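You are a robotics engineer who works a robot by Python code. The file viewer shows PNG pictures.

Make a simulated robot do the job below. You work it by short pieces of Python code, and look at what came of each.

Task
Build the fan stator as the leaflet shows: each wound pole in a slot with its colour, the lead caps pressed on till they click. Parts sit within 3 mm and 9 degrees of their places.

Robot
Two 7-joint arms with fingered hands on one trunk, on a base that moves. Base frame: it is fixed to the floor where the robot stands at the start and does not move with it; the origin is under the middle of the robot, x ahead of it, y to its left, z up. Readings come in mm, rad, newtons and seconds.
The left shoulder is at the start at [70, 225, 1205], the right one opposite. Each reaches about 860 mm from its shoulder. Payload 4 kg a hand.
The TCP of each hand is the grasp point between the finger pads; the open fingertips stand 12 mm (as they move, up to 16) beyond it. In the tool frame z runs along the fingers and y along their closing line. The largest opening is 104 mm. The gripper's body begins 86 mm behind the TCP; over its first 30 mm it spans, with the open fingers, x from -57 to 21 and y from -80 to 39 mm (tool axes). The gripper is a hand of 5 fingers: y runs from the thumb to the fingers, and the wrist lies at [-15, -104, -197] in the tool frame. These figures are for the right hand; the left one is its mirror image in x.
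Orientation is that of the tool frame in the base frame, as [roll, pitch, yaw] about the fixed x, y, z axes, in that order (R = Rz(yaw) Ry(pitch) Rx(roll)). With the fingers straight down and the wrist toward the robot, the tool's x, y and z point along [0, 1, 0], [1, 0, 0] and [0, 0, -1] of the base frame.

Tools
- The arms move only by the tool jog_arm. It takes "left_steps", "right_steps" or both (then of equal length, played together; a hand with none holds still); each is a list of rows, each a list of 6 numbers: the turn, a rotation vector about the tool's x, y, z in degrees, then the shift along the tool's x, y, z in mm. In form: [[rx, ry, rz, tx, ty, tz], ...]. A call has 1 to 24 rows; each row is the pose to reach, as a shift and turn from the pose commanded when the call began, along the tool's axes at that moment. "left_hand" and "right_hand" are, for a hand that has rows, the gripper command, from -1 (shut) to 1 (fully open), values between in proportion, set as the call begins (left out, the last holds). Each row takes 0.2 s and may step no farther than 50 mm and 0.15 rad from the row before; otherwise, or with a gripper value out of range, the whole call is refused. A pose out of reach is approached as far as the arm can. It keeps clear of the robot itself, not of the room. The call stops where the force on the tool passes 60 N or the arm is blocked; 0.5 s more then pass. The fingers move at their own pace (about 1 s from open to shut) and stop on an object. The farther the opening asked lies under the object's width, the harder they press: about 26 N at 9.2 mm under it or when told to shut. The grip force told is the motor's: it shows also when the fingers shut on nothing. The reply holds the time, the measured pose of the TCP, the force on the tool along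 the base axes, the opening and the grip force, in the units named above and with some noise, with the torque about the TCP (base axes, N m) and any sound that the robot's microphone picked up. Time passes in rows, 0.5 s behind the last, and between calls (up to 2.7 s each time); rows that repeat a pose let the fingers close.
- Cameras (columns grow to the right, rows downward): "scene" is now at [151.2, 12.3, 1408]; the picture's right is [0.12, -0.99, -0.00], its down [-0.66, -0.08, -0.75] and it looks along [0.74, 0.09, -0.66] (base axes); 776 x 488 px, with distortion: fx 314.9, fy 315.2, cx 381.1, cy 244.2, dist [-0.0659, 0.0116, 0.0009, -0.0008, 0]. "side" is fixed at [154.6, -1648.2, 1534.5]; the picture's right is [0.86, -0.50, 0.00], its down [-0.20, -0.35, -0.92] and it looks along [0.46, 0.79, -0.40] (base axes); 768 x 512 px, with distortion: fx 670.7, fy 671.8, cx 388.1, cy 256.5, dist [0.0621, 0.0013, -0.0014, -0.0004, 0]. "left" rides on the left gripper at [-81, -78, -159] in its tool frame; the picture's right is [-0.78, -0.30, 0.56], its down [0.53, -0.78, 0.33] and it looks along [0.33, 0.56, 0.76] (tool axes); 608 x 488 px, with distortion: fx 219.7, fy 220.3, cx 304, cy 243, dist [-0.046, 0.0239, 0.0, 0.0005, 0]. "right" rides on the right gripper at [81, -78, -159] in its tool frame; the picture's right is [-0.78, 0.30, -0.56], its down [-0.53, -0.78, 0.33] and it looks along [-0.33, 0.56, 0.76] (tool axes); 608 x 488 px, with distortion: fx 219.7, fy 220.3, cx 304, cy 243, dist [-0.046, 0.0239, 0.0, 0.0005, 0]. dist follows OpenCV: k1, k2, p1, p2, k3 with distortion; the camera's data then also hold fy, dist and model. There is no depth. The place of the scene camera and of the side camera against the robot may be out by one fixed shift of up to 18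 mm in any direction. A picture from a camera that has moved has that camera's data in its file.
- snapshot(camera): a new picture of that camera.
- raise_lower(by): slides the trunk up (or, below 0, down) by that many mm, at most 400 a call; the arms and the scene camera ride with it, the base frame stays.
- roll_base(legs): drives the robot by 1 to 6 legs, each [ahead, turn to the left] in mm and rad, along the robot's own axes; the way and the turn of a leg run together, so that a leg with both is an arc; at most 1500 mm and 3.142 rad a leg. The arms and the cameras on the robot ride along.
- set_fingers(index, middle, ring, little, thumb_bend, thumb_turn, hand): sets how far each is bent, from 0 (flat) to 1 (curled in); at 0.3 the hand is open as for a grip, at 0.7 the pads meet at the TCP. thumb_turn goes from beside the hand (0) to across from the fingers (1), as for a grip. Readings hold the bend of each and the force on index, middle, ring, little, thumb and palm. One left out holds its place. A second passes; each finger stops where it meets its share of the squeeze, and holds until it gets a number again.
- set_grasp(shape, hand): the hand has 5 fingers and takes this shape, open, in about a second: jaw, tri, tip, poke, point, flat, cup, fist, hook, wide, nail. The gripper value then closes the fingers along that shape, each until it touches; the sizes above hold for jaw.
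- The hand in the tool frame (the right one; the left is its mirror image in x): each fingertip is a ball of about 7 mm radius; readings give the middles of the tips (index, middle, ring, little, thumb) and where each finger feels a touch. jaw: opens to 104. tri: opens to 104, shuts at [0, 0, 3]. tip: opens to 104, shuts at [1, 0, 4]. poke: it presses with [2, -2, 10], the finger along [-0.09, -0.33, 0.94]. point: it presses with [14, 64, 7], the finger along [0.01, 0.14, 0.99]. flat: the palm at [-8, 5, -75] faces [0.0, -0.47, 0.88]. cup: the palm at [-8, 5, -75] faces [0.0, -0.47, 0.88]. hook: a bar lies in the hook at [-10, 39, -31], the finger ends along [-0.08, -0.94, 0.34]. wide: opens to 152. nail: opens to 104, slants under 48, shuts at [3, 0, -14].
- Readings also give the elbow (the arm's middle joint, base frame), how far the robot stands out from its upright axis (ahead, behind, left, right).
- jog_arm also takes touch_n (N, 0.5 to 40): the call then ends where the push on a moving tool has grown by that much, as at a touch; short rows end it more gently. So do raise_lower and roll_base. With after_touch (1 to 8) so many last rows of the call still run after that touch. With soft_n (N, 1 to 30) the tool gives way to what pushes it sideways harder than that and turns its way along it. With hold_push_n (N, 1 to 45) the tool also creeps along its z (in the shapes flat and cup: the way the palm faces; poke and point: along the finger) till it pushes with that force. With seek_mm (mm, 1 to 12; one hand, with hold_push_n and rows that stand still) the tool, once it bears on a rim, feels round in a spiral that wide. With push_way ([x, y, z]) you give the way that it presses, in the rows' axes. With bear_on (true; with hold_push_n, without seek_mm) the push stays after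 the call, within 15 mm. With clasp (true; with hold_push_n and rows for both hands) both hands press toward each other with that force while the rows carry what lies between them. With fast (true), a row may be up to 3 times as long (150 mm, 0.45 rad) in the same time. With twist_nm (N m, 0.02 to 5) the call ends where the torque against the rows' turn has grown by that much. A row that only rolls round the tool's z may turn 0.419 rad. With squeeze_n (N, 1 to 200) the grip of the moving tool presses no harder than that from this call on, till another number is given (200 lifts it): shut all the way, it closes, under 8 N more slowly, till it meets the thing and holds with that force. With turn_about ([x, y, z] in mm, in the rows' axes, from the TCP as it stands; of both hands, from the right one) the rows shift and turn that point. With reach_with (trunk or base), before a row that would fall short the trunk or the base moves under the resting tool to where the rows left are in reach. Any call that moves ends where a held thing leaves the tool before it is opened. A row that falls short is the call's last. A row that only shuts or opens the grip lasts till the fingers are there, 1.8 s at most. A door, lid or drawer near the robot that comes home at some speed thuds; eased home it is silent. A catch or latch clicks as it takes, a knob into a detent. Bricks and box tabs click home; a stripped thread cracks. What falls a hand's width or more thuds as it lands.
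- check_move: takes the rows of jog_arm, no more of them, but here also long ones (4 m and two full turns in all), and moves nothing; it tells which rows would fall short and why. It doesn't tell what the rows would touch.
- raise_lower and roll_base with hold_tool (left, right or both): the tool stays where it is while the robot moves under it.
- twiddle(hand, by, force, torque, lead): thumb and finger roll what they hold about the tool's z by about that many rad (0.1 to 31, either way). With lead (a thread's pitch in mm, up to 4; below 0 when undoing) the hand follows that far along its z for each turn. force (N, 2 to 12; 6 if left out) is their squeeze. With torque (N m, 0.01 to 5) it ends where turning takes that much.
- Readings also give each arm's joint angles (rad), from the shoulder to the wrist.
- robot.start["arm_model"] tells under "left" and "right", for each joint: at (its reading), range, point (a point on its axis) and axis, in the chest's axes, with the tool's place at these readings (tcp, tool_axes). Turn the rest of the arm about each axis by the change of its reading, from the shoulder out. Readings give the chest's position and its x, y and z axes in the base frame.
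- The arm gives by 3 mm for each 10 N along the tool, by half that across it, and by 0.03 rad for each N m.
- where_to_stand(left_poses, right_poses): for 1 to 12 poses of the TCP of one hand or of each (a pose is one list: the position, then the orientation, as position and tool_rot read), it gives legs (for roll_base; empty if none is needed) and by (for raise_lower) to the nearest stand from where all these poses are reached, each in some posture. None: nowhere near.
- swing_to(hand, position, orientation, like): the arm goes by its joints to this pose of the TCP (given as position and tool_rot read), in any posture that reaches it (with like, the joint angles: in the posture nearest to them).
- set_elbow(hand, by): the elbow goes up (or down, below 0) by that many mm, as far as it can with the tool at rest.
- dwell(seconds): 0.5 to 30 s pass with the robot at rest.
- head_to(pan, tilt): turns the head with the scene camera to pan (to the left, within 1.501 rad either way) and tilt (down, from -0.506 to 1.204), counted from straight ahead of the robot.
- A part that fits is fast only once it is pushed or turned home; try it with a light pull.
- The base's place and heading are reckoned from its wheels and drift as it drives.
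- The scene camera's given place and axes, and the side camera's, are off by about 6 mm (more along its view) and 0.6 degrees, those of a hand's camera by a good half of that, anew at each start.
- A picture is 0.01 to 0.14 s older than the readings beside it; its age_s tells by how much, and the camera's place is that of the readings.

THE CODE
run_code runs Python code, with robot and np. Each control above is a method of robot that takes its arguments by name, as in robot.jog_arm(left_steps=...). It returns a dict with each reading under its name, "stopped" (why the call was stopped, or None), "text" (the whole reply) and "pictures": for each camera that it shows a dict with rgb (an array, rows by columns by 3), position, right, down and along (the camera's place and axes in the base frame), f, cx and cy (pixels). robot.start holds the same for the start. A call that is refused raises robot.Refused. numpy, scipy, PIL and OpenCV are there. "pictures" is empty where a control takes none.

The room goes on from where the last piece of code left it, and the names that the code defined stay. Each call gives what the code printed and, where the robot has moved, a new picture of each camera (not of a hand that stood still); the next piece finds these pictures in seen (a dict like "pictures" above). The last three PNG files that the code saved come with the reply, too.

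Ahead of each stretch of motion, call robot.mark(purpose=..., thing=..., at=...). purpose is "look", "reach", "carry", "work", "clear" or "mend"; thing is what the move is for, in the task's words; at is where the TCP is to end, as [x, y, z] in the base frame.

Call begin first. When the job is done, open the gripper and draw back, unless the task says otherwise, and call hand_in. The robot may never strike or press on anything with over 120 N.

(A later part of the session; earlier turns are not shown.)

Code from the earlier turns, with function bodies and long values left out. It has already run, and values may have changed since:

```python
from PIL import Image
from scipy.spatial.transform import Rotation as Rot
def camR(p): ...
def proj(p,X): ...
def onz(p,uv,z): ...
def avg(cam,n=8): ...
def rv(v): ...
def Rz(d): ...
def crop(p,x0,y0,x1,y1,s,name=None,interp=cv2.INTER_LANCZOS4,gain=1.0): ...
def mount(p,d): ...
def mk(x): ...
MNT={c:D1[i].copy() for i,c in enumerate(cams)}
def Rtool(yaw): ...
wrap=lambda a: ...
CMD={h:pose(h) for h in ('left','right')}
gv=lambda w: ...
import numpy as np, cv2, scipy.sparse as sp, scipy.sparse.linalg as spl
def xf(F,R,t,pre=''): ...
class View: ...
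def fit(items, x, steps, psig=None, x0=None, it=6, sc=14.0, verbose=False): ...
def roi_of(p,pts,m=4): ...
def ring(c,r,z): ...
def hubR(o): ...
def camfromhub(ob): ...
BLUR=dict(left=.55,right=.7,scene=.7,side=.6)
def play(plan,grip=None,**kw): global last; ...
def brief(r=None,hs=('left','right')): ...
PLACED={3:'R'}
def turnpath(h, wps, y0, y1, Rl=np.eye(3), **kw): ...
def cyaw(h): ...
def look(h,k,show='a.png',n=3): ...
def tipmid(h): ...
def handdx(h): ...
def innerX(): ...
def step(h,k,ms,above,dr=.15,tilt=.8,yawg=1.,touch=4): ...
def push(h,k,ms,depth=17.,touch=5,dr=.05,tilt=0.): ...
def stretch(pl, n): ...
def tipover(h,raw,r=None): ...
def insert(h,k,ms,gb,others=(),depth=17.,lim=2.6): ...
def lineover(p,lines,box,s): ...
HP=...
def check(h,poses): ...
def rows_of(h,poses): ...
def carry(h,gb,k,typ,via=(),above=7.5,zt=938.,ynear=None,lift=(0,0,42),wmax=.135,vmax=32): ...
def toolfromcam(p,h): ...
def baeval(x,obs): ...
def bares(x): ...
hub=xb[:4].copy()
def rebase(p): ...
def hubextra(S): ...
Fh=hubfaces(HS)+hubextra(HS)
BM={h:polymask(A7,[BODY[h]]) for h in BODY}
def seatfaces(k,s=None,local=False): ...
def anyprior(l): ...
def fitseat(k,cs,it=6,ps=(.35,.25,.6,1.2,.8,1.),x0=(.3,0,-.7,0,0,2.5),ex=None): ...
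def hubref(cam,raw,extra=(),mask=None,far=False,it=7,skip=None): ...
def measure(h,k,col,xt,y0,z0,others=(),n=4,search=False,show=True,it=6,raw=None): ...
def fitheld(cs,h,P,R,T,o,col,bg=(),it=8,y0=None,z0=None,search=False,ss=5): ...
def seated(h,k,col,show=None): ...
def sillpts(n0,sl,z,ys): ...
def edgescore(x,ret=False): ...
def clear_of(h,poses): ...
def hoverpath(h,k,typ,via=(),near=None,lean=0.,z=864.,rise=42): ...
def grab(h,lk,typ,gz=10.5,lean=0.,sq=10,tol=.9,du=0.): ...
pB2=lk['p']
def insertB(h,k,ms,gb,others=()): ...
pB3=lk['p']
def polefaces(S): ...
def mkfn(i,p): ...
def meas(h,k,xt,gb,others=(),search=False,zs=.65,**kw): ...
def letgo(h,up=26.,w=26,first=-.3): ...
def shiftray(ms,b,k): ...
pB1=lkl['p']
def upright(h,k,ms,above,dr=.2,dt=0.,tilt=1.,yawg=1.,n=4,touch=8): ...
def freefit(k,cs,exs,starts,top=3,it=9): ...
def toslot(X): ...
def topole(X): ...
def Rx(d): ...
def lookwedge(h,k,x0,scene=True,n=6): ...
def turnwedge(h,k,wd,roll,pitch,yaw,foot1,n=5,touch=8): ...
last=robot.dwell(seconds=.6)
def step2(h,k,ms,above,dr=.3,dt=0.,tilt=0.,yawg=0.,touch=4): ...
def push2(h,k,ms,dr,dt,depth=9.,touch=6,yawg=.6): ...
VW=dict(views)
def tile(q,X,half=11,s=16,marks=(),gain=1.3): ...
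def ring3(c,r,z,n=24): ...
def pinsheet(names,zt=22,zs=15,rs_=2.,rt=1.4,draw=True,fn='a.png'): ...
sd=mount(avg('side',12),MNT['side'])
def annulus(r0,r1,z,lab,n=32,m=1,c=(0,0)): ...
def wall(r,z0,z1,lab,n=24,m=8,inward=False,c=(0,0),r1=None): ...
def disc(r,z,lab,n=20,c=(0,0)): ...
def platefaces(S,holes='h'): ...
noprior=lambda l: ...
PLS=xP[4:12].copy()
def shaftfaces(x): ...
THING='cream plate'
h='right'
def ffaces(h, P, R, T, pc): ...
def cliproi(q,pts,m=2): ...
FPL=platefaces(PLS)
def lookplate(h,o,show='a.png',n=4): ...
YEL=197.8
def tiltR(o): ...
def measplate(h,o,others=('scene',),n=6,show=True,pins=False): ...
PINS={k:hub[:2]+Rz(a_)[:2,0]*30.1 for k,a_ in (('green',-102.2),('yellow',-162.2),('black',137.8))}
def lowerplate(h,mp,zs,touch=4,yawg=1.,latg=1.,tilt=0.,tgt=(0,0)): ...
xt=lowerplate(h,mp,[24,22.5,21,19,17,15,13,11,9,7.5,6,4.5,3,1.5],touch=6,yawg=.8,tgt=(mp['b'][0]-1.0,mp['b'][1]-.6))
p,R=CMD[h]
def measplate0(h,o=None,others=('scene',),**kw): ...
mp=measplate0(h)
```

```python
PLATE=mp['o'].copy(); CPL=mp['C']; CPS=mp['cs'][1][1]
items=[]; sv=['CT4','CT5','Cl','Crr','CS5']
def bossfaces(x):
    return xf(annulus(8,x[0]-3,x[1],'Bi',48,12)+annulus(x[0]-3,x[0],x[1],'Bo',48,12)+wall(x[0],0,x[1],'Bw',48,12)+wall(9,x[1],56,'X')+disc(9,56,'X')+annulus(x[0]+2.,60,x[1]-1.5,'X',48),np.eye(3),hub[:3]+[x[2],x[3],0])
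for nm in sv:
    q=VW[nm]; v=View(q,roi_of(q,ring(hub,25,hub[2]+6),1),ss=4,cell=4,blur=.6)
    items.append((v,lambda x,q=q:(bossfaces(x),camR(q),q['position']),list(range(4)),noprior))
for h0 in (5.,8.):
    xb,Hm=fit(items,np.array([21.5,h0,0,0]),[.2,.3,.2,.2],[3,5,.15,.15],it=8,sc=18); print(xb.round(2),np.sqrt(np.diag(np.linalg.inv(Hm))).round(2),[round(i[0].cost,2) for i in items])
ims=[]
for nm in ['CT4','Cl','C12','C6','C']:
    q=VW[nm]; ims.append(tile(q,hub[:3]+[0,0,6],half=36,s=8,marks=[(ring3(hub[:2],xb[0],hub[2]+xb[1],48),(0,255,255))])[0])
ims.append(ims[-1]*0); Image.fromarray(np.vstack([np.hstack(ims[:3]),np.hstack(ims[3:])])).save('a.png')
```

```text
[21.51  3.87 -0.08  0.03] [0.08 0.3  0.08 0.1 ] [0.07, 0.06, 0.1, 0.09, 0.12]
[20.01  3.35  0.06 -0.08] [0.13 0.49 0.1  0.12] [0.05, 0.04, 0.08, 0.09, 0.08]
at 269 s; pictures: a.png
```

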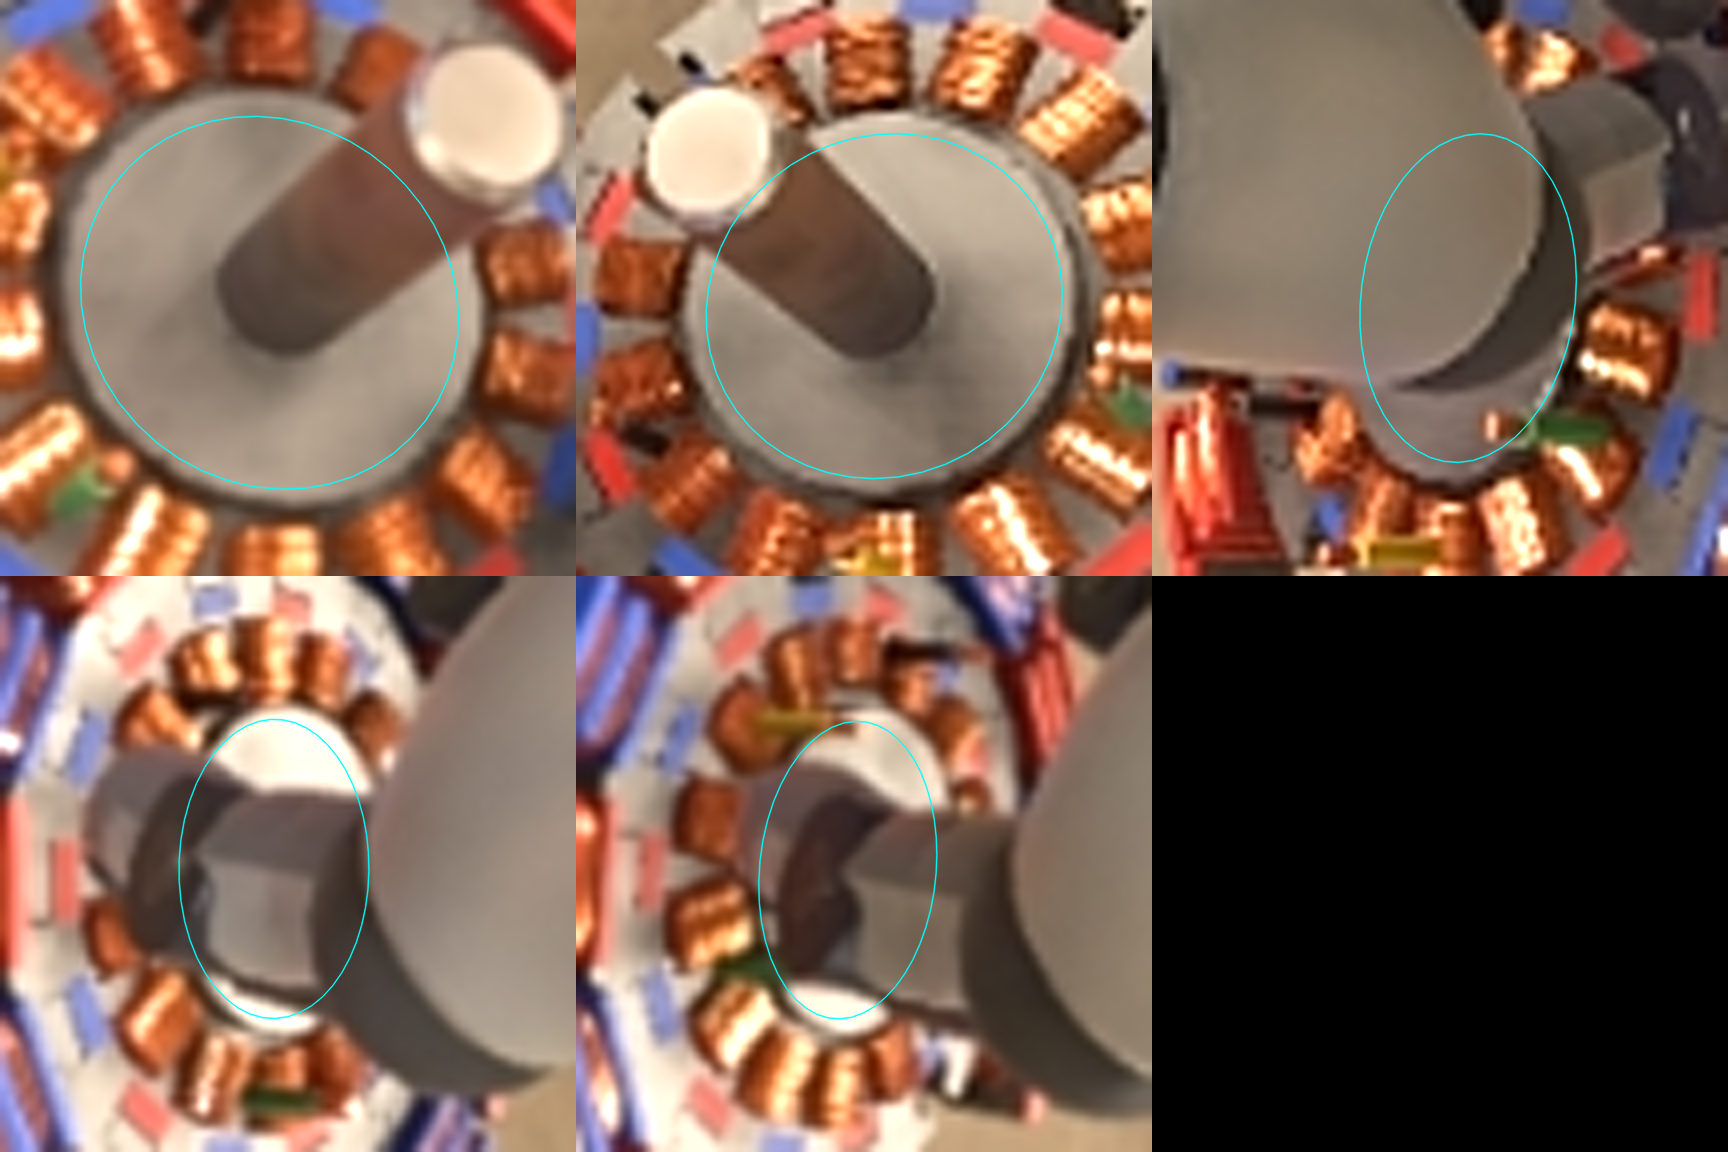

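```python
from scipy.ndimage import map_coordinates
from scipy.optimize import least_squares
def edgepts(q,z,r0,r1,c=None,angs=range(0,360,6),sign=-1,skip=None,ch=None):
    c=hub[:2] if c is None else c; im=q['rgb'].astype(float); im=im[...,2] if ch is None else im@np.array(ch); out=[]
    for a_ in angs:
        rr=np.arange(r0,r1,.1); X=np.c_[c[0]+rr*np.cos(np.radians(a_)),c[1]+rr*np.sin(np.radians(a_)),np.full(len(rr),z)]; uv=proj(q,X)
        if skip is not None and skip(uv[len(uv)//2]): continue
        g=np.gradient(map_coordinates(im,[uv[:,1],uv[:,0]],order=3))*sign; i=np.argmax(g)
        if 2<i<len(rr)-3 and g[i]>.8: out.append(uv[i])
    return np.array(out)
E=[]
for nm in ['CT4','CT5','Cl','Crr','CS5']:
    q=VW[nm]; ax=proj(q,np.c_[np.tile(hub[:2],(20,1)),hub[2]+np.linspace(10,56,20)]); rad=10.5*np.linalg.norm(proj(q,hub[:3]+[0,1,30])-proj(q,hub[:3]+[0,0,30]))
    e=edgepts(q,hub[2]+6.5,19.5,25,skip=lambda uv:np.linalg.norm(ax-uv,axis=1).min()<rad); E.append((q,e))
def res(x):
    return np.concatenate([np.linalg.norm(onz(q,e,hub[2]+x[1])[:,:2]-hub[:2]-x[2:4],axis=1)-x[0] for q,e in E]+[x[2:4]*8])
s=least_squares(res,[22,6,0,0],loss='soft_l1',f_scale=.2); print(s.x.round(2),[len(e) for _,e in E],np.std(s.fun))
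for q,e in E:
    s1=least_squares(lambda x:np.linalg.norm(onz(q,e,hub[2]+x[1])[:,:2]-hub[:2],axis=1)-x[0],[22,6],loss='soft_l1',f_scale=.2); print(s1.x.round(2))
xb=s.x
ims=[]
for nm in ['CT4','Cl','C12','C6','C']:
    q=VW[nm]; ims.append(tile(q,hub[:3]+[0,0,6],half=36,s=8,marks=[(ring3(hub[:2],xb[0],hub[2]+xb[1],48),(0,255,255))])[0])
sd2=avg('side',12); uv=proj(sd,hub[:3]+[0,0,15])[0].astype(int); ims.append(crop(sd2,uv[0]-32,uv[1]-32,uv[0]+32,uv[1]+32,9,gain=1.2)); Image.fromarray(np.vstack([np.hstack(ims[:3]),np.hstack(ims[3:])])).save('a.png')
```

```text
[21.9   5.49 -0.11 -0.  ] [50, 50, 48, 49, 48] 0.5416979190895879
[22.01  5.35]
[22.02  5.51]
[21.8   5.45]
[21.82  5.55]
[21.64  5.07]
at 269 s; pictures: a.png
```

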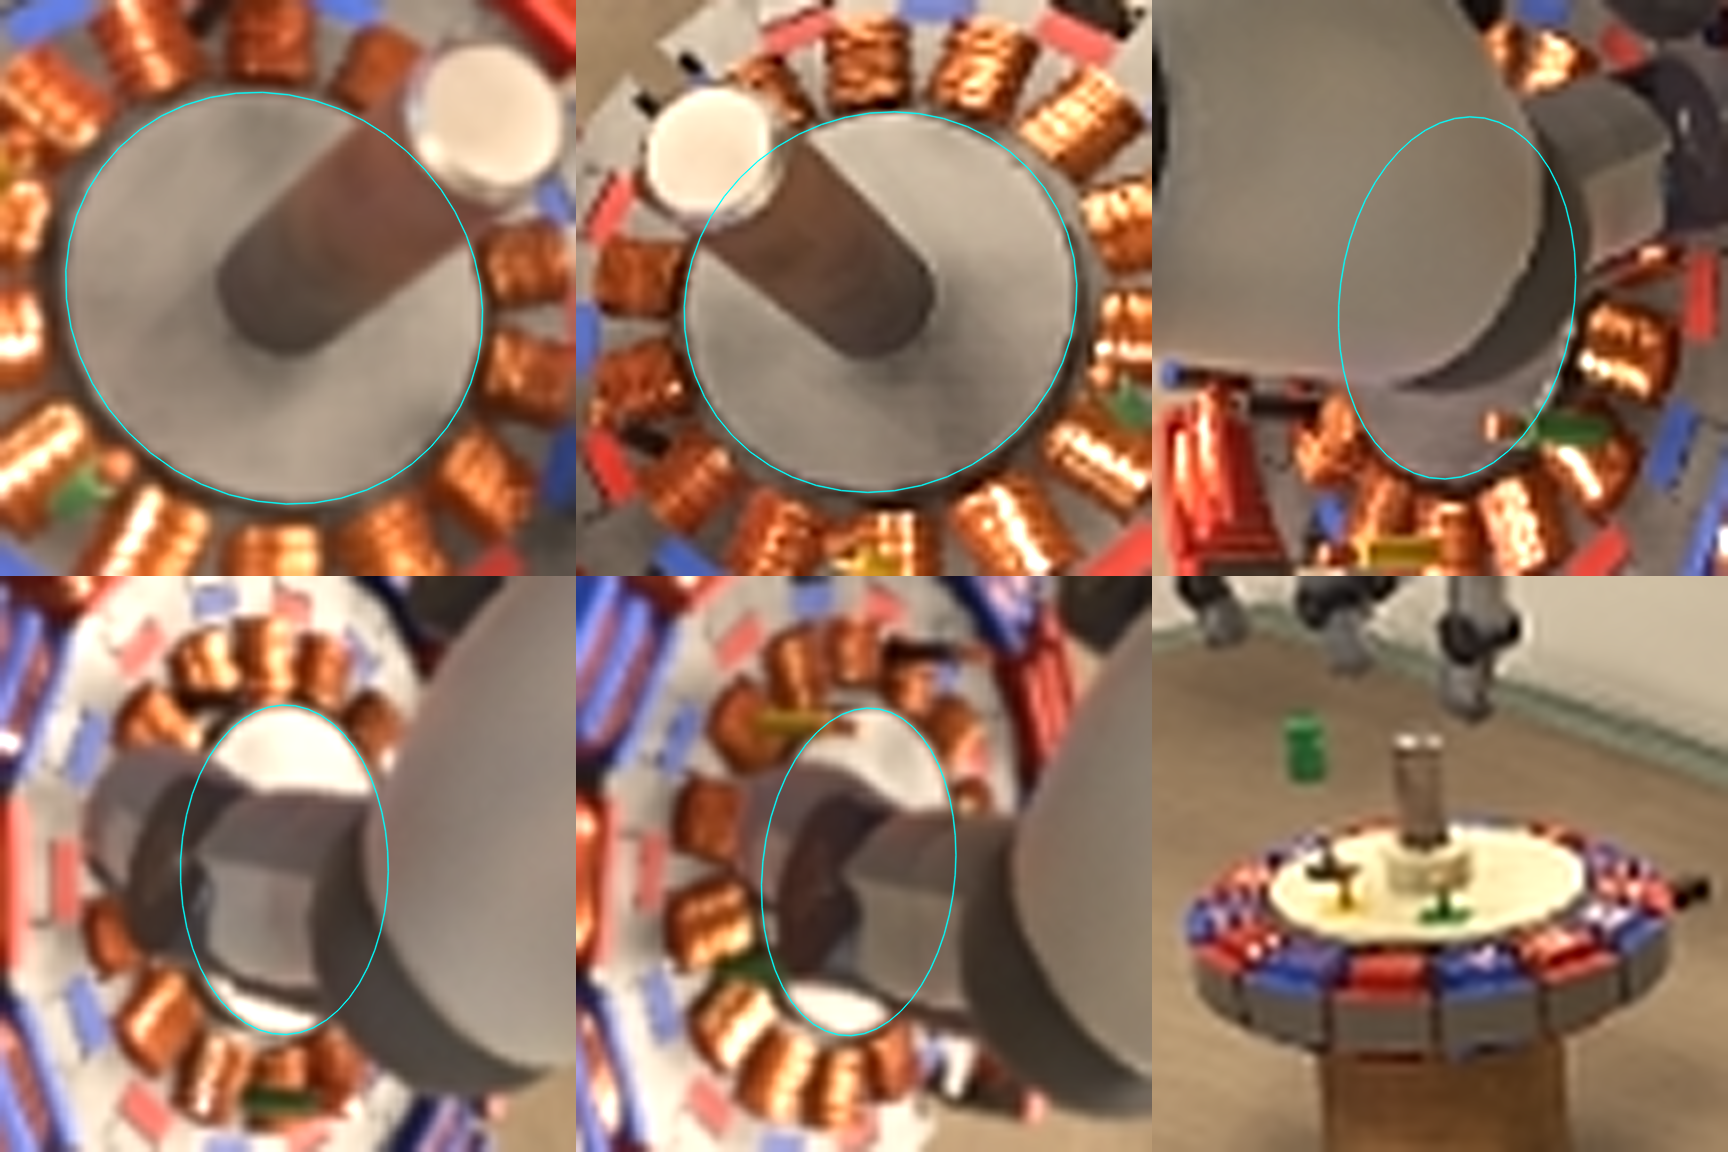

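```python
blk=xf(disc(47,2.,'X',24)+wall(47,-2,2,'X')+wall(15,0,14,'X')+disc(15,14,'X'),np.eye(3),PLATE[:3])
sd2=avg('side',30); CSD,oh,Hm,vh=hubref('side',sd2,blk,far=True); 
def hubref_side(raw,extra):
    p=mount(raw,MNT['side']); o=np.r_[hub,0,0]; F=Fh+sum([seatfaces(k,local=True) for k in PLACED],[])
    v=View(p,roi_of(p,np.vstack([ring(o,70,o[2]+5),ring(o,70,o[2]-19)]),2),ss=6,cell=5,blur=BLUR['side'])
    fn=lambda x:(xf(F,hubR(x),x[:3])+xf(extra,np.eye(3),x[:3]-hub[:3]),camR(p),p['position'])
    o,Hm=fit([(v,fn,list(range(6)),anyprior)],o+np.r_[-2,1,1,0,0,0],[.5,.5,.5,.6,.6,.6],[5,5,5,.25,.2,.2],it=10); print('side hub err',(o-np.r_[hub,0,0]).round(2),v.cost)
    return camfromhub(dict(p=p,o=o)),v
CSD,vh=hubref_side(sd2,blk); Image.fromarray(np.hstack(vh.show(14,1.))).save('b.png')
P,R=toolfromcam(CPL,'right'); T=last['right_fingertips']
bg=xf(Fh,Rz(hub[3]),hub[:3])+sum([seatfaces(q) for q in PLACED],[])+xf(wall(8,0,55,'X')+disc(8,55,'X'),np.eye(3),hub[:3]); items=[]
for c in PINS.values(): bg+=xf(wall(2.2,0,22.5,'X',8)+disc(2.2,22.5,'X',8),np.eye(3),np.r_[c,hub[2]])
def scaled(F,s): return [(f[0]*s,f[1],f[2]) for f in F]
for nm,q in [('right',CPL),('scene',CPS),('side',CSD)]:
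    v=View(q,cliproi(q,np.vstack([ring(PLATE,48,PLATE[2]),ring(PLATE,14,PLATE[2]+14)])),ss=3 if nm=='right' else 5,cell=6,blur=BLUR[nm],mask=BM.get(nm)); ex=ffaces('right',P,R,T,q['position'])+bg
    items.append((v,lambda x,q=q,ex=ex:(xf(scaled(FPL,x[6]),tiltR(x),x[:3])+ex,camR(q),q['position']),list(range(7)),anyprior))
x,Hm=fit(items,np.r_[PLATE,1.],[.35,.35,.4,.7,.8,.8,.006],[5,5,5,10,6,6,.03],it=7,sc=18); print((x[:3]-hub[:3]).round(2),x[3:].round(3),np.sqrt(np.diag(np.linalg.inv(Hm))).round(3),'top',(x[2]-hub[2]+1.31).round(2))
Image.fromarray(np.hstack(items[2][0].show(18,1.))).save('a.png')
e=edgepts(CPL,hub[2]+10,42,47.5,angs=range(0,360,4),ch=(.3,.5,.2)); e2=edgepts(CPS,hub[2]+10,42,47.5,angs=range(0,360,4),ch=(.3,.5,.2))
for q,e_ in ((CPL,e),(CPS,e2)):
    s1=least_squares(lambda x:np.linalg.norm(onz(q,e_,hub[2]+x[1])[:,:2]-hub[:2],axis=1)-x[0],[45,10],loss='soft_l1',f_scale=.2); print(s1.x.round(2))
```

```text
side hub err [-3.88  7.31  0.95  0.06  0.08 -0.06] 0.3529389115346808
[0.32 0.08 7.82] [196.165  -0.246  -0.05    1.012] [0.059 0.079 0.155 0.132 0.173 0.177 0.001] top 9.13
[45.42  8.95]
[45.7   8.61]
at 269 s; pictures: b.png, a.png
```

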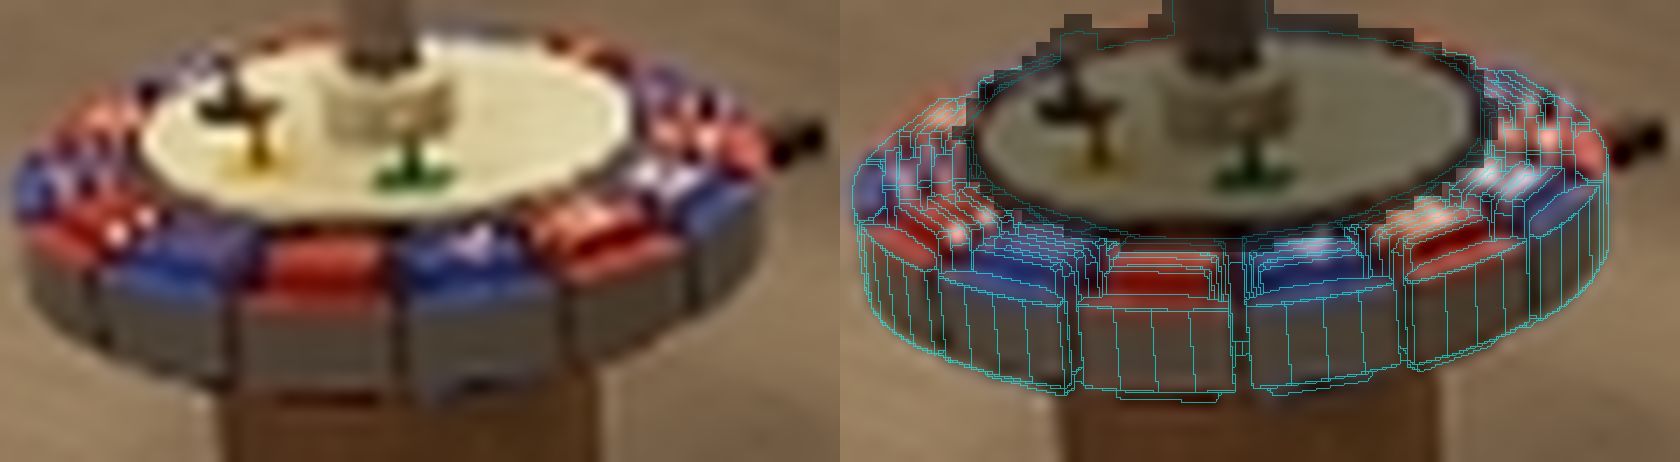

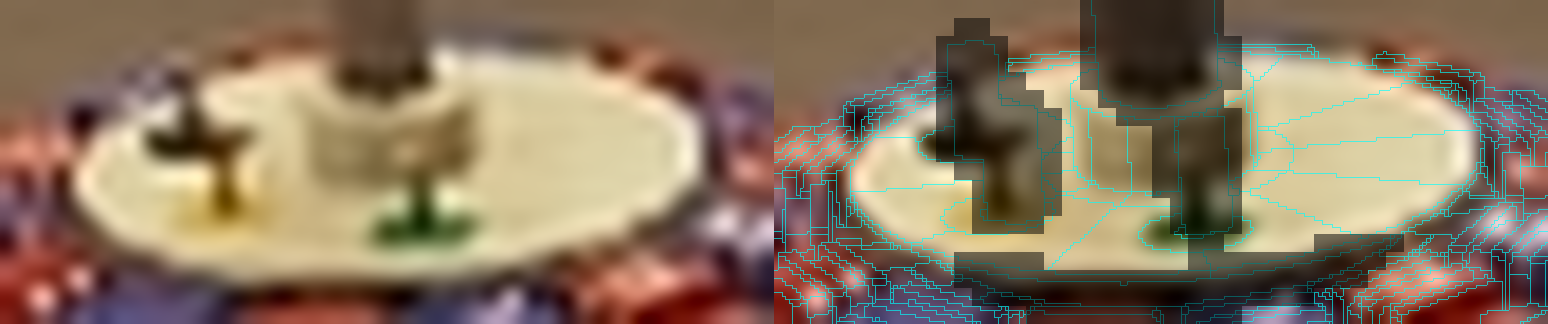

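```python
FPL=scaled(FPL,x[6]); PLS=PLS*x[6]; PLATE=x[:6].copy(); PLATE[4:]=0
h='right'; THING='spacer'; p0=CMD[h][0]; g=np.array([755,-461,862.])
pl=turnpath(h,[(735,-150,968),(748,-330,925),(754,-430,885),g],cyaw(h),47.8,np.eye(3),vmax=38,wmax=.14,blend=20); tx=check(h,pl)['text']; print(len(pl),tx[:200])
if tx.startswith('every'):
    robot.mark(purpose='clear',thing='cream plate',at=[float(v) for v in g])
    play({h:pl},{h:gv(34)}); brief(hs=[h])
    pSP=mount(avg('right',8),MNT['right'])
pG=mount(avg('left',10),MNT['left']); CAP={'green':np.array([815,274.]),'yellow':np.array([755,383.]),'black':np.array([705,328.])}
rowsI=[]
for q in (pG,pB1,pB2,pB3):
    print(q['position'].round(0)); r_=[]
    for c in CAP.values():
        uv=proj(q,np.r_[c,822])[0]
        r_.append(tile(q,np.r_[c,822],half=20,s=10,gain=1.6)[0] if 21<uv[0]<587 and 21<uv[1]<467 else np.zeros((400,400,3),np.uint8))
    rowsI.append(np.vstack(r_))
Image.fromarray(np.hstack(rowsI)).save('a.png')
```

```text
clearance sill, shaft (228.1, 52.9)
12 every row is in reach
right fingertips at the last pose, as now bent (base frame): [[773.0, -441.0, 855.0], [760.0, -469.0, 905.0], [770.0, -482.0, 914.0], [777.0, -490.0, 921.0], [739.0, -479.0, 856.
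t 272.0 right [ 756.2 -459.6  859.8] yaw 47.6 F [0.2, 0.2, -0.7] w 33.1 g 0.0 tips [0.2, 25.5, 3.6] [-0.7, -26.0, 3.4]
[ 720.  184. 1017.]
[721. 192. 997.]
[ 808.  289. 1035.]
[707. 263. 968.]
at 272 s; pictures: scene, right, side, a.png
```

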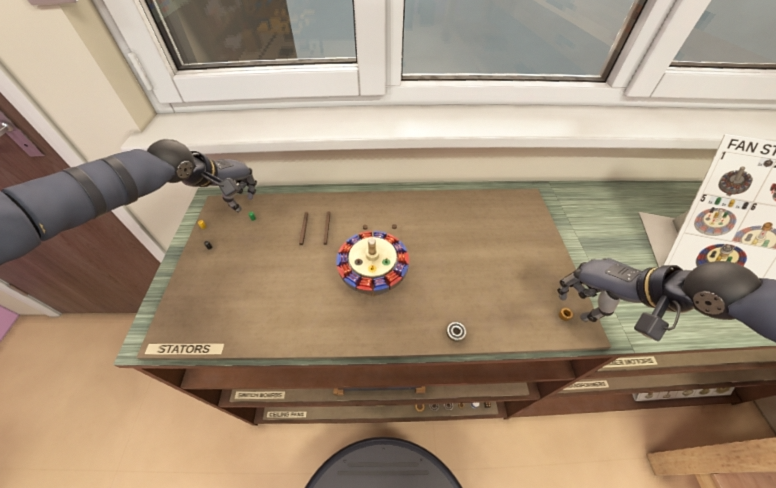

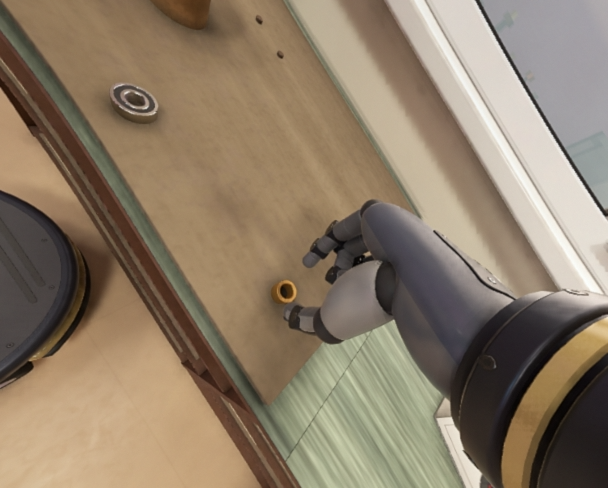

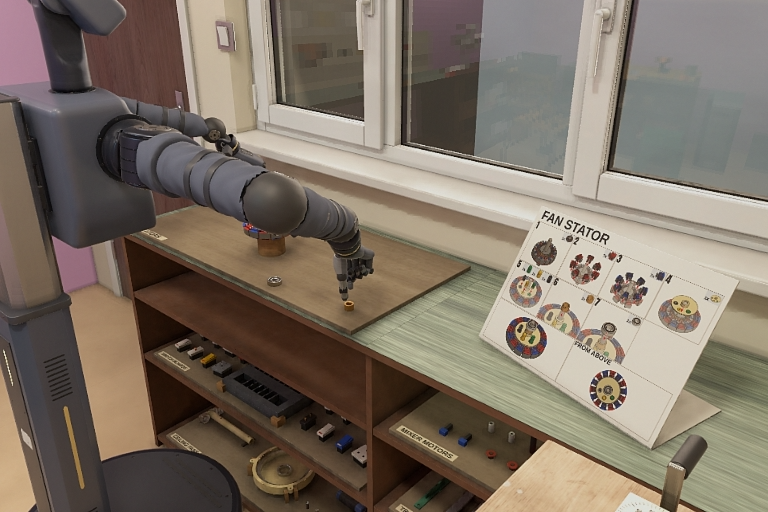

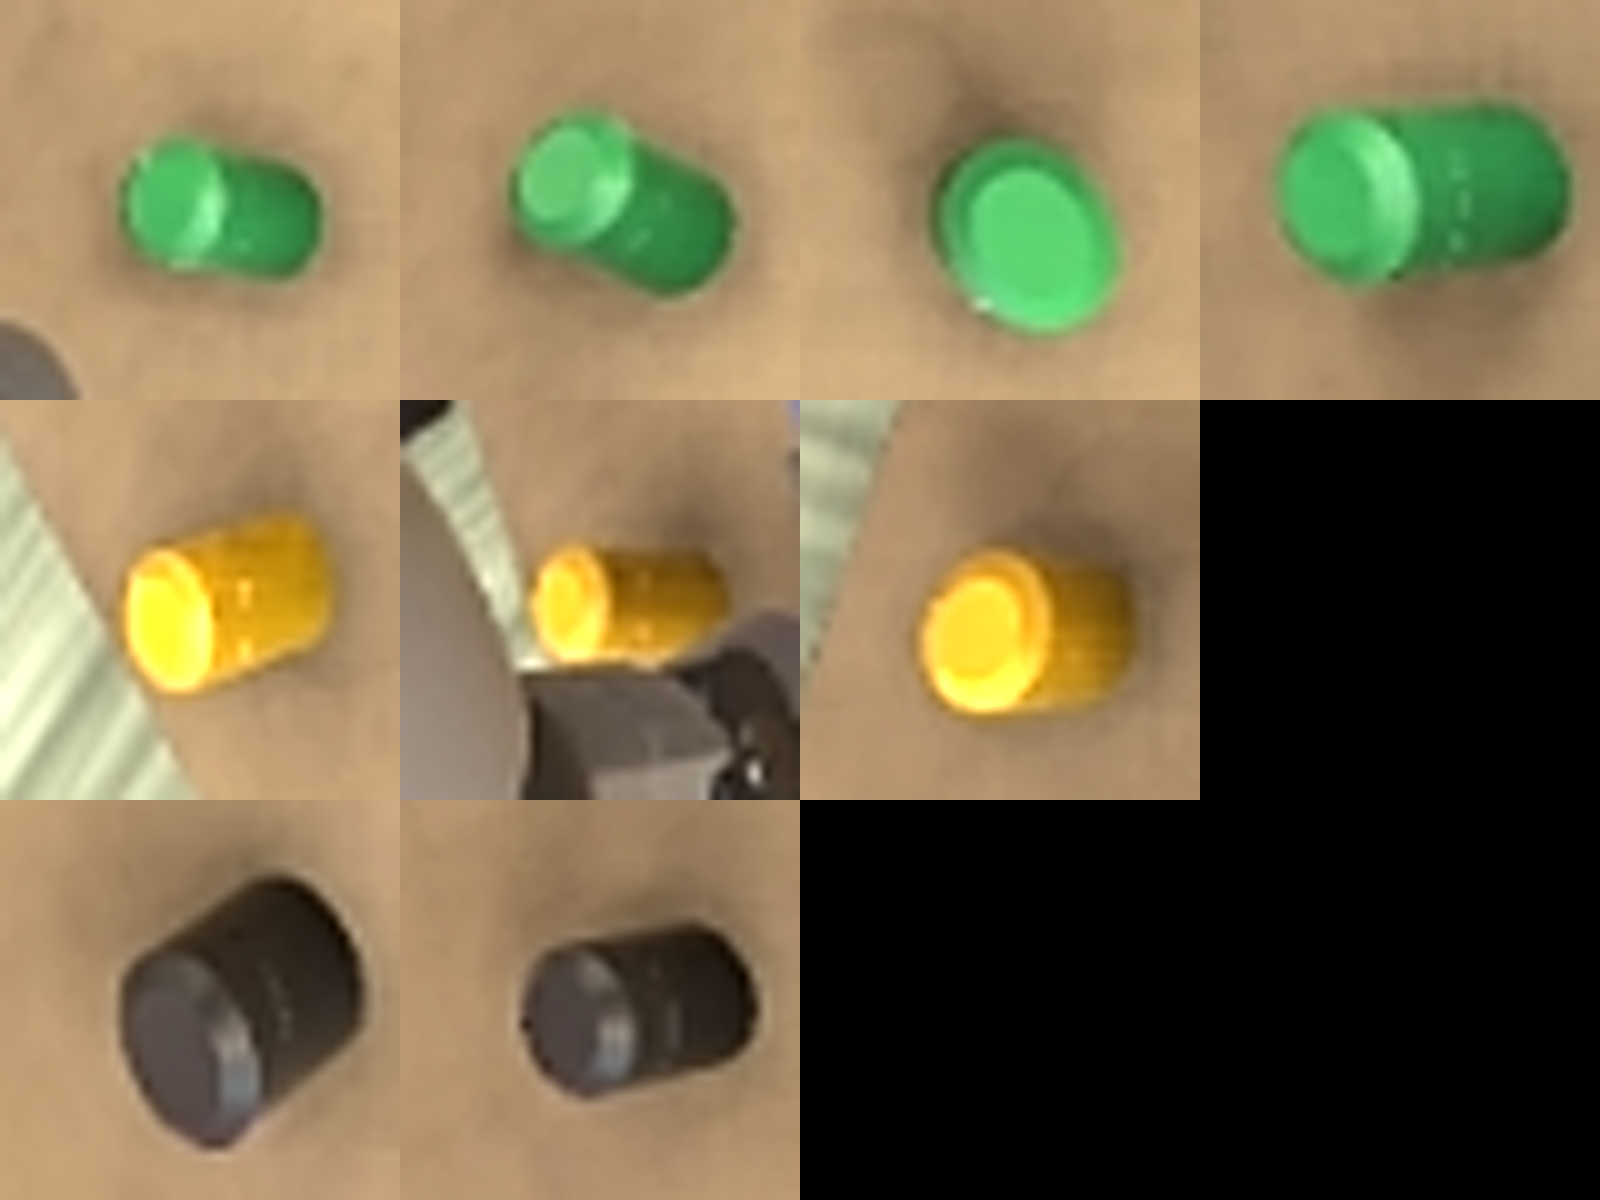

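```python
def capfaces(S):
    r,H,cr,ch=S
    return wall(r,0,(H-ch)*.35,'Ka',24,8)+wall(r,(H-ch)*.35,H-ch,'Kb',24,8)+wall(r,H-ch,H,'Kc',24,8,r1=r-cr)+disc(r-cr,H,'Kt',24)
obs=[('green',pG),('green',pB1),('green',pB2),('green',pB3),('yellow',pG),('yellow',pB2),('black',pG),('black',pB1)]
cams=[pG,pB1,pB2,pB3]; cols=list(CAP); items=[]
for col,q in obs:
    i=cols.index(col); j=[k for k,c_ in enumerate(cams) if c_ is q][0]; c=np.r_[CAP[col]+[-1,0],0]
    v=View(q,cliproi(q,np.vstack([ring(c,10,812),ring(c,10,835)])),ss=5,cell=5,blur=BLUR['left'])
    fn=lambda x,q=q,i=i,j=j:(xf(capfaces(x[:4]),np.eye(3),np.r_[x[5+2*i:7+2*i],x[4]]+x[11+3*j:14+3*j]),camR(q),q['position'])
    items.append((v,fn,[0,1,2,3,4,5+2*i,6+2*i,11+3*j,12+3*j,13+3*j],noprior))
x=np.r_[6.8,20,1.8,1.8,812.3,np.concatenate([CAP[c]+[-1,0] for c in cols]),np.zeros(12)]
x,Hm=fit(items,x,[.15,.3,.2,.2,.3]+[.3]*18,[2,4,1,1,1.]+[6]*6+[.9]*12,it=12,sc=22)
print(x[:5].round(2),x[5:11].round(1),x[11:].reshape(-1,3).round(1),[round(i[0].cost,2) for i in items],np.sqrt(np.diag(np.linalg.inv(Hm)))[:5].round(2))
ims=[cv2.resize(it_[0].show(12,1.5)[1],(400,400)) for it_ in items]; Image.fromarray(np.vstack([np.hstack(ims[:4]),np.hstack(ims[4:])])).save('a.png'); xC=x.copy()
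```

```text
[  6.17  20.42   2.     1.84 812.26] [813.7 272.7 754.6 379.7 704.2 325.2] [[-0.4  0.   0.1]
 [ 0.1 -0.  -0.2]
 [ 0.4 -0.3  0.2]
 [-0.1  0.2 -0.1]] [0.03, 0.02, 0.02, 0.02, 0.09, 0.04, 0.02, 0.02] [0.07 0.38 0.17 0.31 0.64]
at 272 s; pictures: a.png
```

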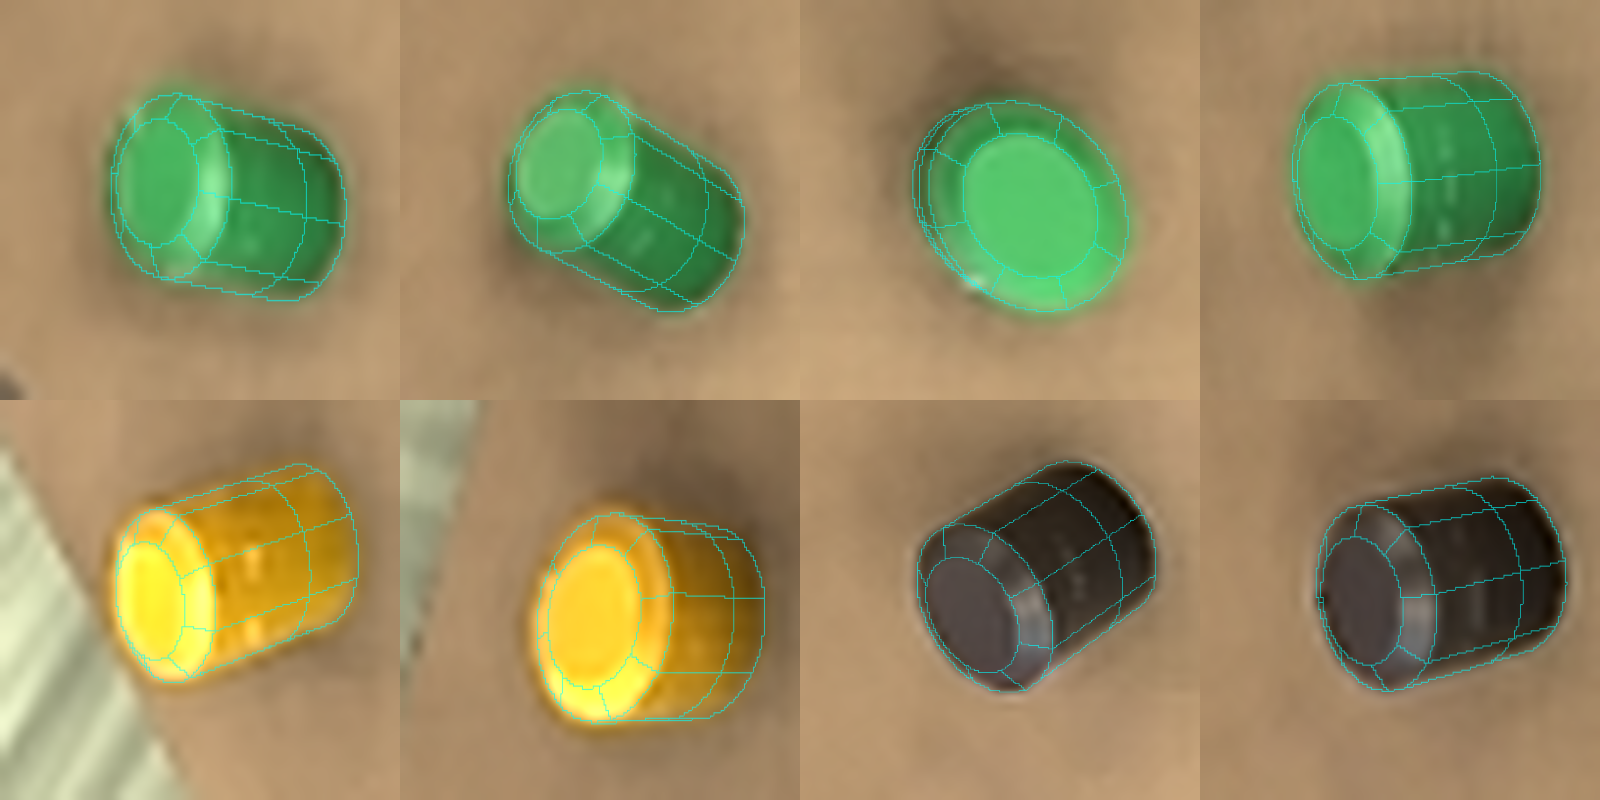

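```python
KS=xC[:4].copy(); FK=capfaces(KS); MAT=812.3
for i,c in enumerate(cols): CAP[c]=xC[5+2*i:7+2*i].copy()
HP=np.vstack([HP,[[-8,4,-39,7.5],[-25,0,-46,7.5],[-38,-2,-52,7]]])
def lookobj(h,F,xy,rad,H,show='a.png',n=5,zsig=.6,search=True,z0=MAT,cell=5):
    raw=avg(h,n); p=mount(raw,MNT[h]); P,R=toolfromcam(p,h); T=last[h+'_fingertips']; ex=ffaces(h,P,R,T,p['position']); o=np.r_[xy[:2],z0]
    v=View(p,cliproi(p,np.vstack([ring(o,rad+5,z0),ring(o,rad+5,z0+H)])),ss=5,cell=cell,blur=BLUR[h],mask=BM[h]); fn=lambda x:(xf(F,np.eye(3),x[:3])+ex,camR(p),p['position'])
    if search:
        best=[]
        for du in (-3,-1.5,0,1.5,3):
            for dw in (-3,-1.5,0,1.5,3):
                q=o+[du,dw,0]; v.solve(v.render(*fn(q)),noprior,25); best.append((v.cost,tuple(q)))
        o=np.array(min(best)[1])
    o,Hm=fit([(v,fn,[0,1,2],noprior)],o,[.25,.25,.25],[10,10,zsig],it=8,sc=20)
    print('at',o.round(2),'sd',np.sqrt(np.diag(np.linalg.inv(Hm))).round(2),'cost %.3f'%v.cost,'tool',P.round(1),'in tool',(R.T@(o-P)).round(2))
    if show: Image.fromarray(np.hstack(v.show(14,1.5))).save(show)
    return dict(o=o,P=P,R=R,cost=v.cost,p=p,rel=R.T@(o-P))
def descend(h,lk,yaw,rel,grip=None,fr=(.72,.42,.14,0)):
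    Rd=Rtool(yaw); Pd=lk['o']-Rd@np.array(rel); c=CMD[h]; tg=c[0]+Pd-lk['P']; dz=c[0][2]-tg[2]; w=Rot.from_matrix(Rd@c[1].T).as_rotvec()
    robot.mark(purpose='reach',thing=THING,at=[float(v) for v in tg])
    play({h:[(tg+[0,0,dz*f],rv(w*min(1,(i+1)/2))@c[1]) for i,f in enumerate(fr)]},grip); brief(hs=[h])
h='left'; THING='green lead cap'
lk=lookobj(h,FK,CAP['green'],6.2,20.4,show='b.png')
if lk['cost']<.15:
    descend(h,lk,-12.2,(-.3,.3,14+3.5),fr=(.75,.5,.26,.08,0))
    lk=lookobj(h,FK,lk['o'],6.2,20.4)
```

```text
at [813.38 272.72 812.35] sd [0.37 0.37 0.58] cost 0.028 tool [813. 276. 870.] in tool [-11.62   0.15  56.56]
t 273.5 left [815.4 272.6 831.3] yaw -11.5 F [0.8, 0.3, 1.4] w 27.4 g 0.1 tips [0.2, 21.1, 4.0] [-0.6, -22.0, 3.0]
at [813.87 271.8  812.3 ] sd [0.42 0.34 0.59] cost 0.041 tool [813.6 272.5 828.9] in tool [-0.71  0.28 16.57]
at 273 s; pictures: scene, left, side, b.png, a.png
```

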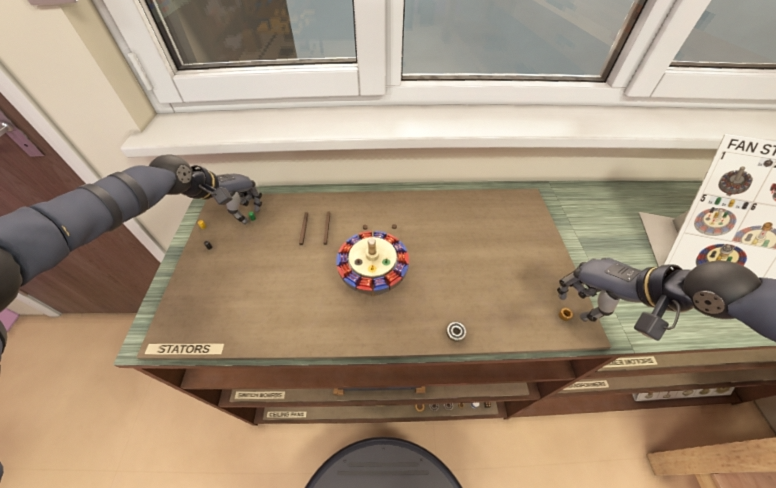

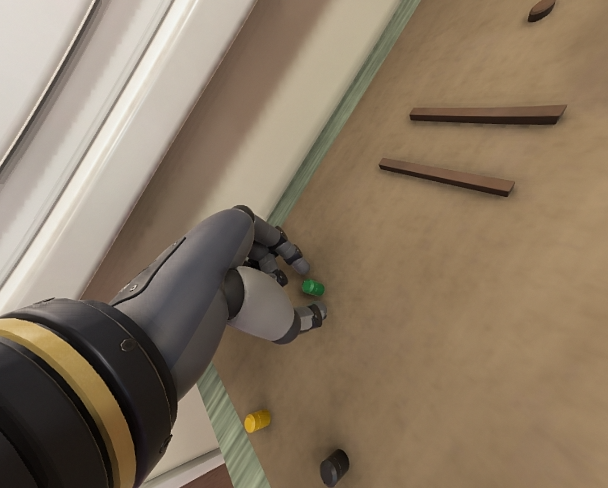

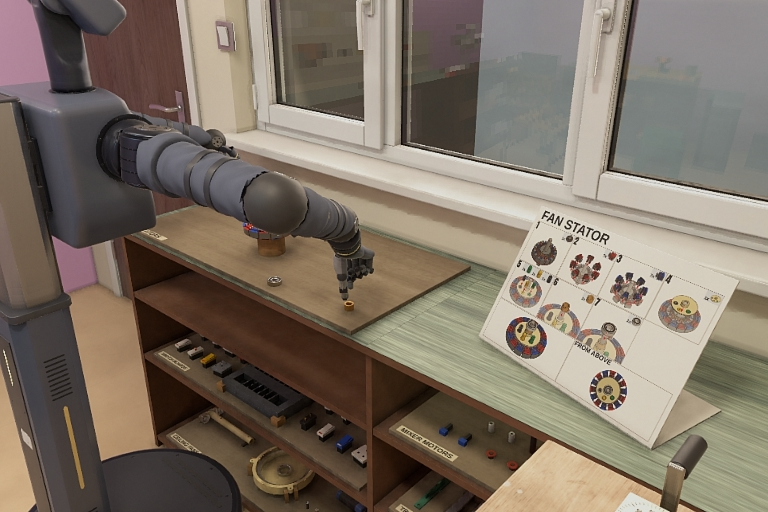

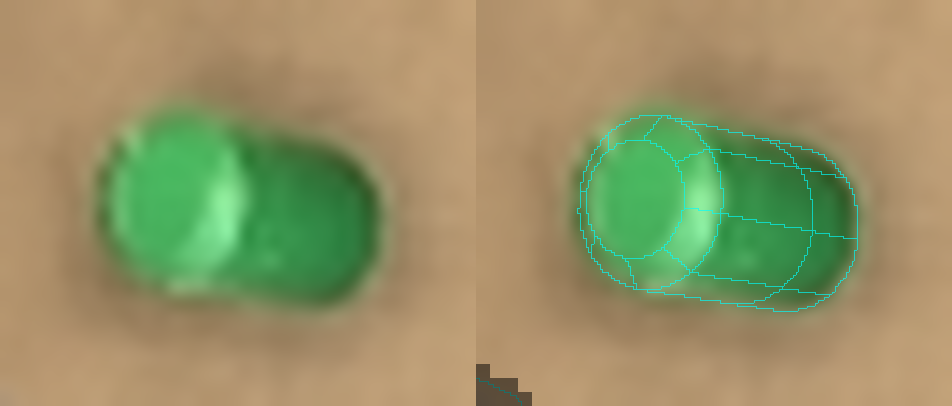

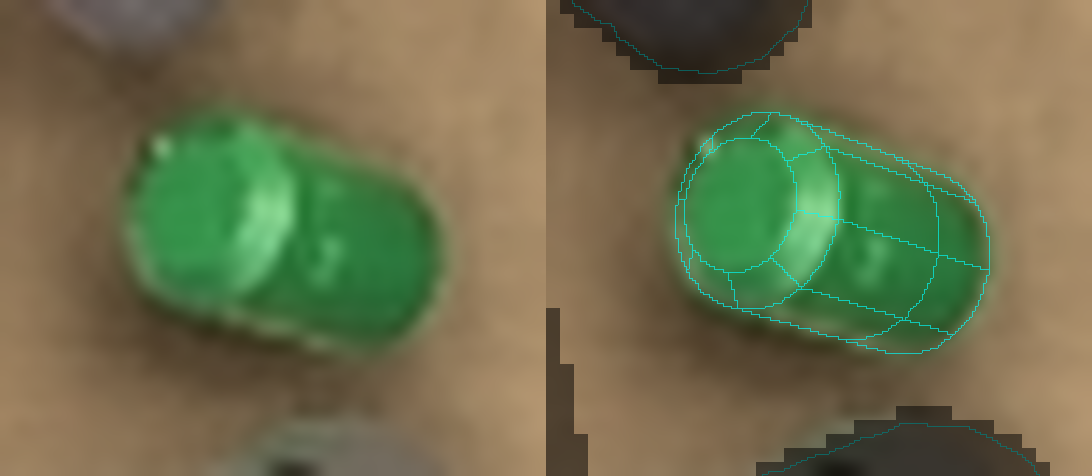

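```python
def heldobj(h,F,xt,rad,H,ps=(3,3,.8,8,8),n=6,show='a.png'):
    raw=avg(h,n); p=mount(raw,MNT[h]); P,R=toolfromcam(p,h); T=last[h+'_fingertips']; ex=ffaces(h,P,R,T,p['position']); o=P+R@xt[:3]
    v=View(p,cliproi(p,np.vstack([ring(o,rad+4,o[2]),ring(o,rad+4,o[2]+H)])),ss=5,cell=5,blur=BLUR[h],mask=BM[h]); fn=lambda x:(xf(F,rv(np.radians([x[3],x[4],0])),P+R@x[:3])+ex,camR(p),p['position'])
    x,Hm=fit([(v,fn,list(range(5)),noprior)],np.array(xt,float),[.25,.25,.25,1,1],ps,it=8,sc=20)
    print('in tool',x.round(2),'sd',np.sqrt(np.diag(np.linalg.inv(Hm))).round(2),'cost %.3f'%v.cost,'tipmid',tipmid(h))
    if show: Image.fromarray(np.hstack(v.show(14,1.5))).save(show)
    return x
c=CMD[h]; play({h:[c,c]},{h:-1},squeeze_n=10); brief(hs=[h]); print(last['left_finger forces'],last.get('left_touch'))
xk=heldobj(h,FK,np.r_[lk['rel'],0,0],6.2,20.4)
```

```text
t 275.0 left [815.3 272.9 831.3] yaw -11.5 F [-0.3, 0.0, 0.0] w 9.3 g 9.7 tips [-1.0, 11.1, 3.8] [-0.2, -9.3, 3.7]
[9.0, 0.0, 0.1, 0.1, 9.0, 0.0] [[-0.1, 6.8, 4.1], None, None, None, [0.1, -4.9, 2.6]]
in tool [-0.74  1.28 16.53 -0.05  1.13] sd [0.72 1.13 0.75 2.29 3.25] cost 0.036 tipmid 0.8999999999999995
at 275 s; pictures: scene, left, side, a.png
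```

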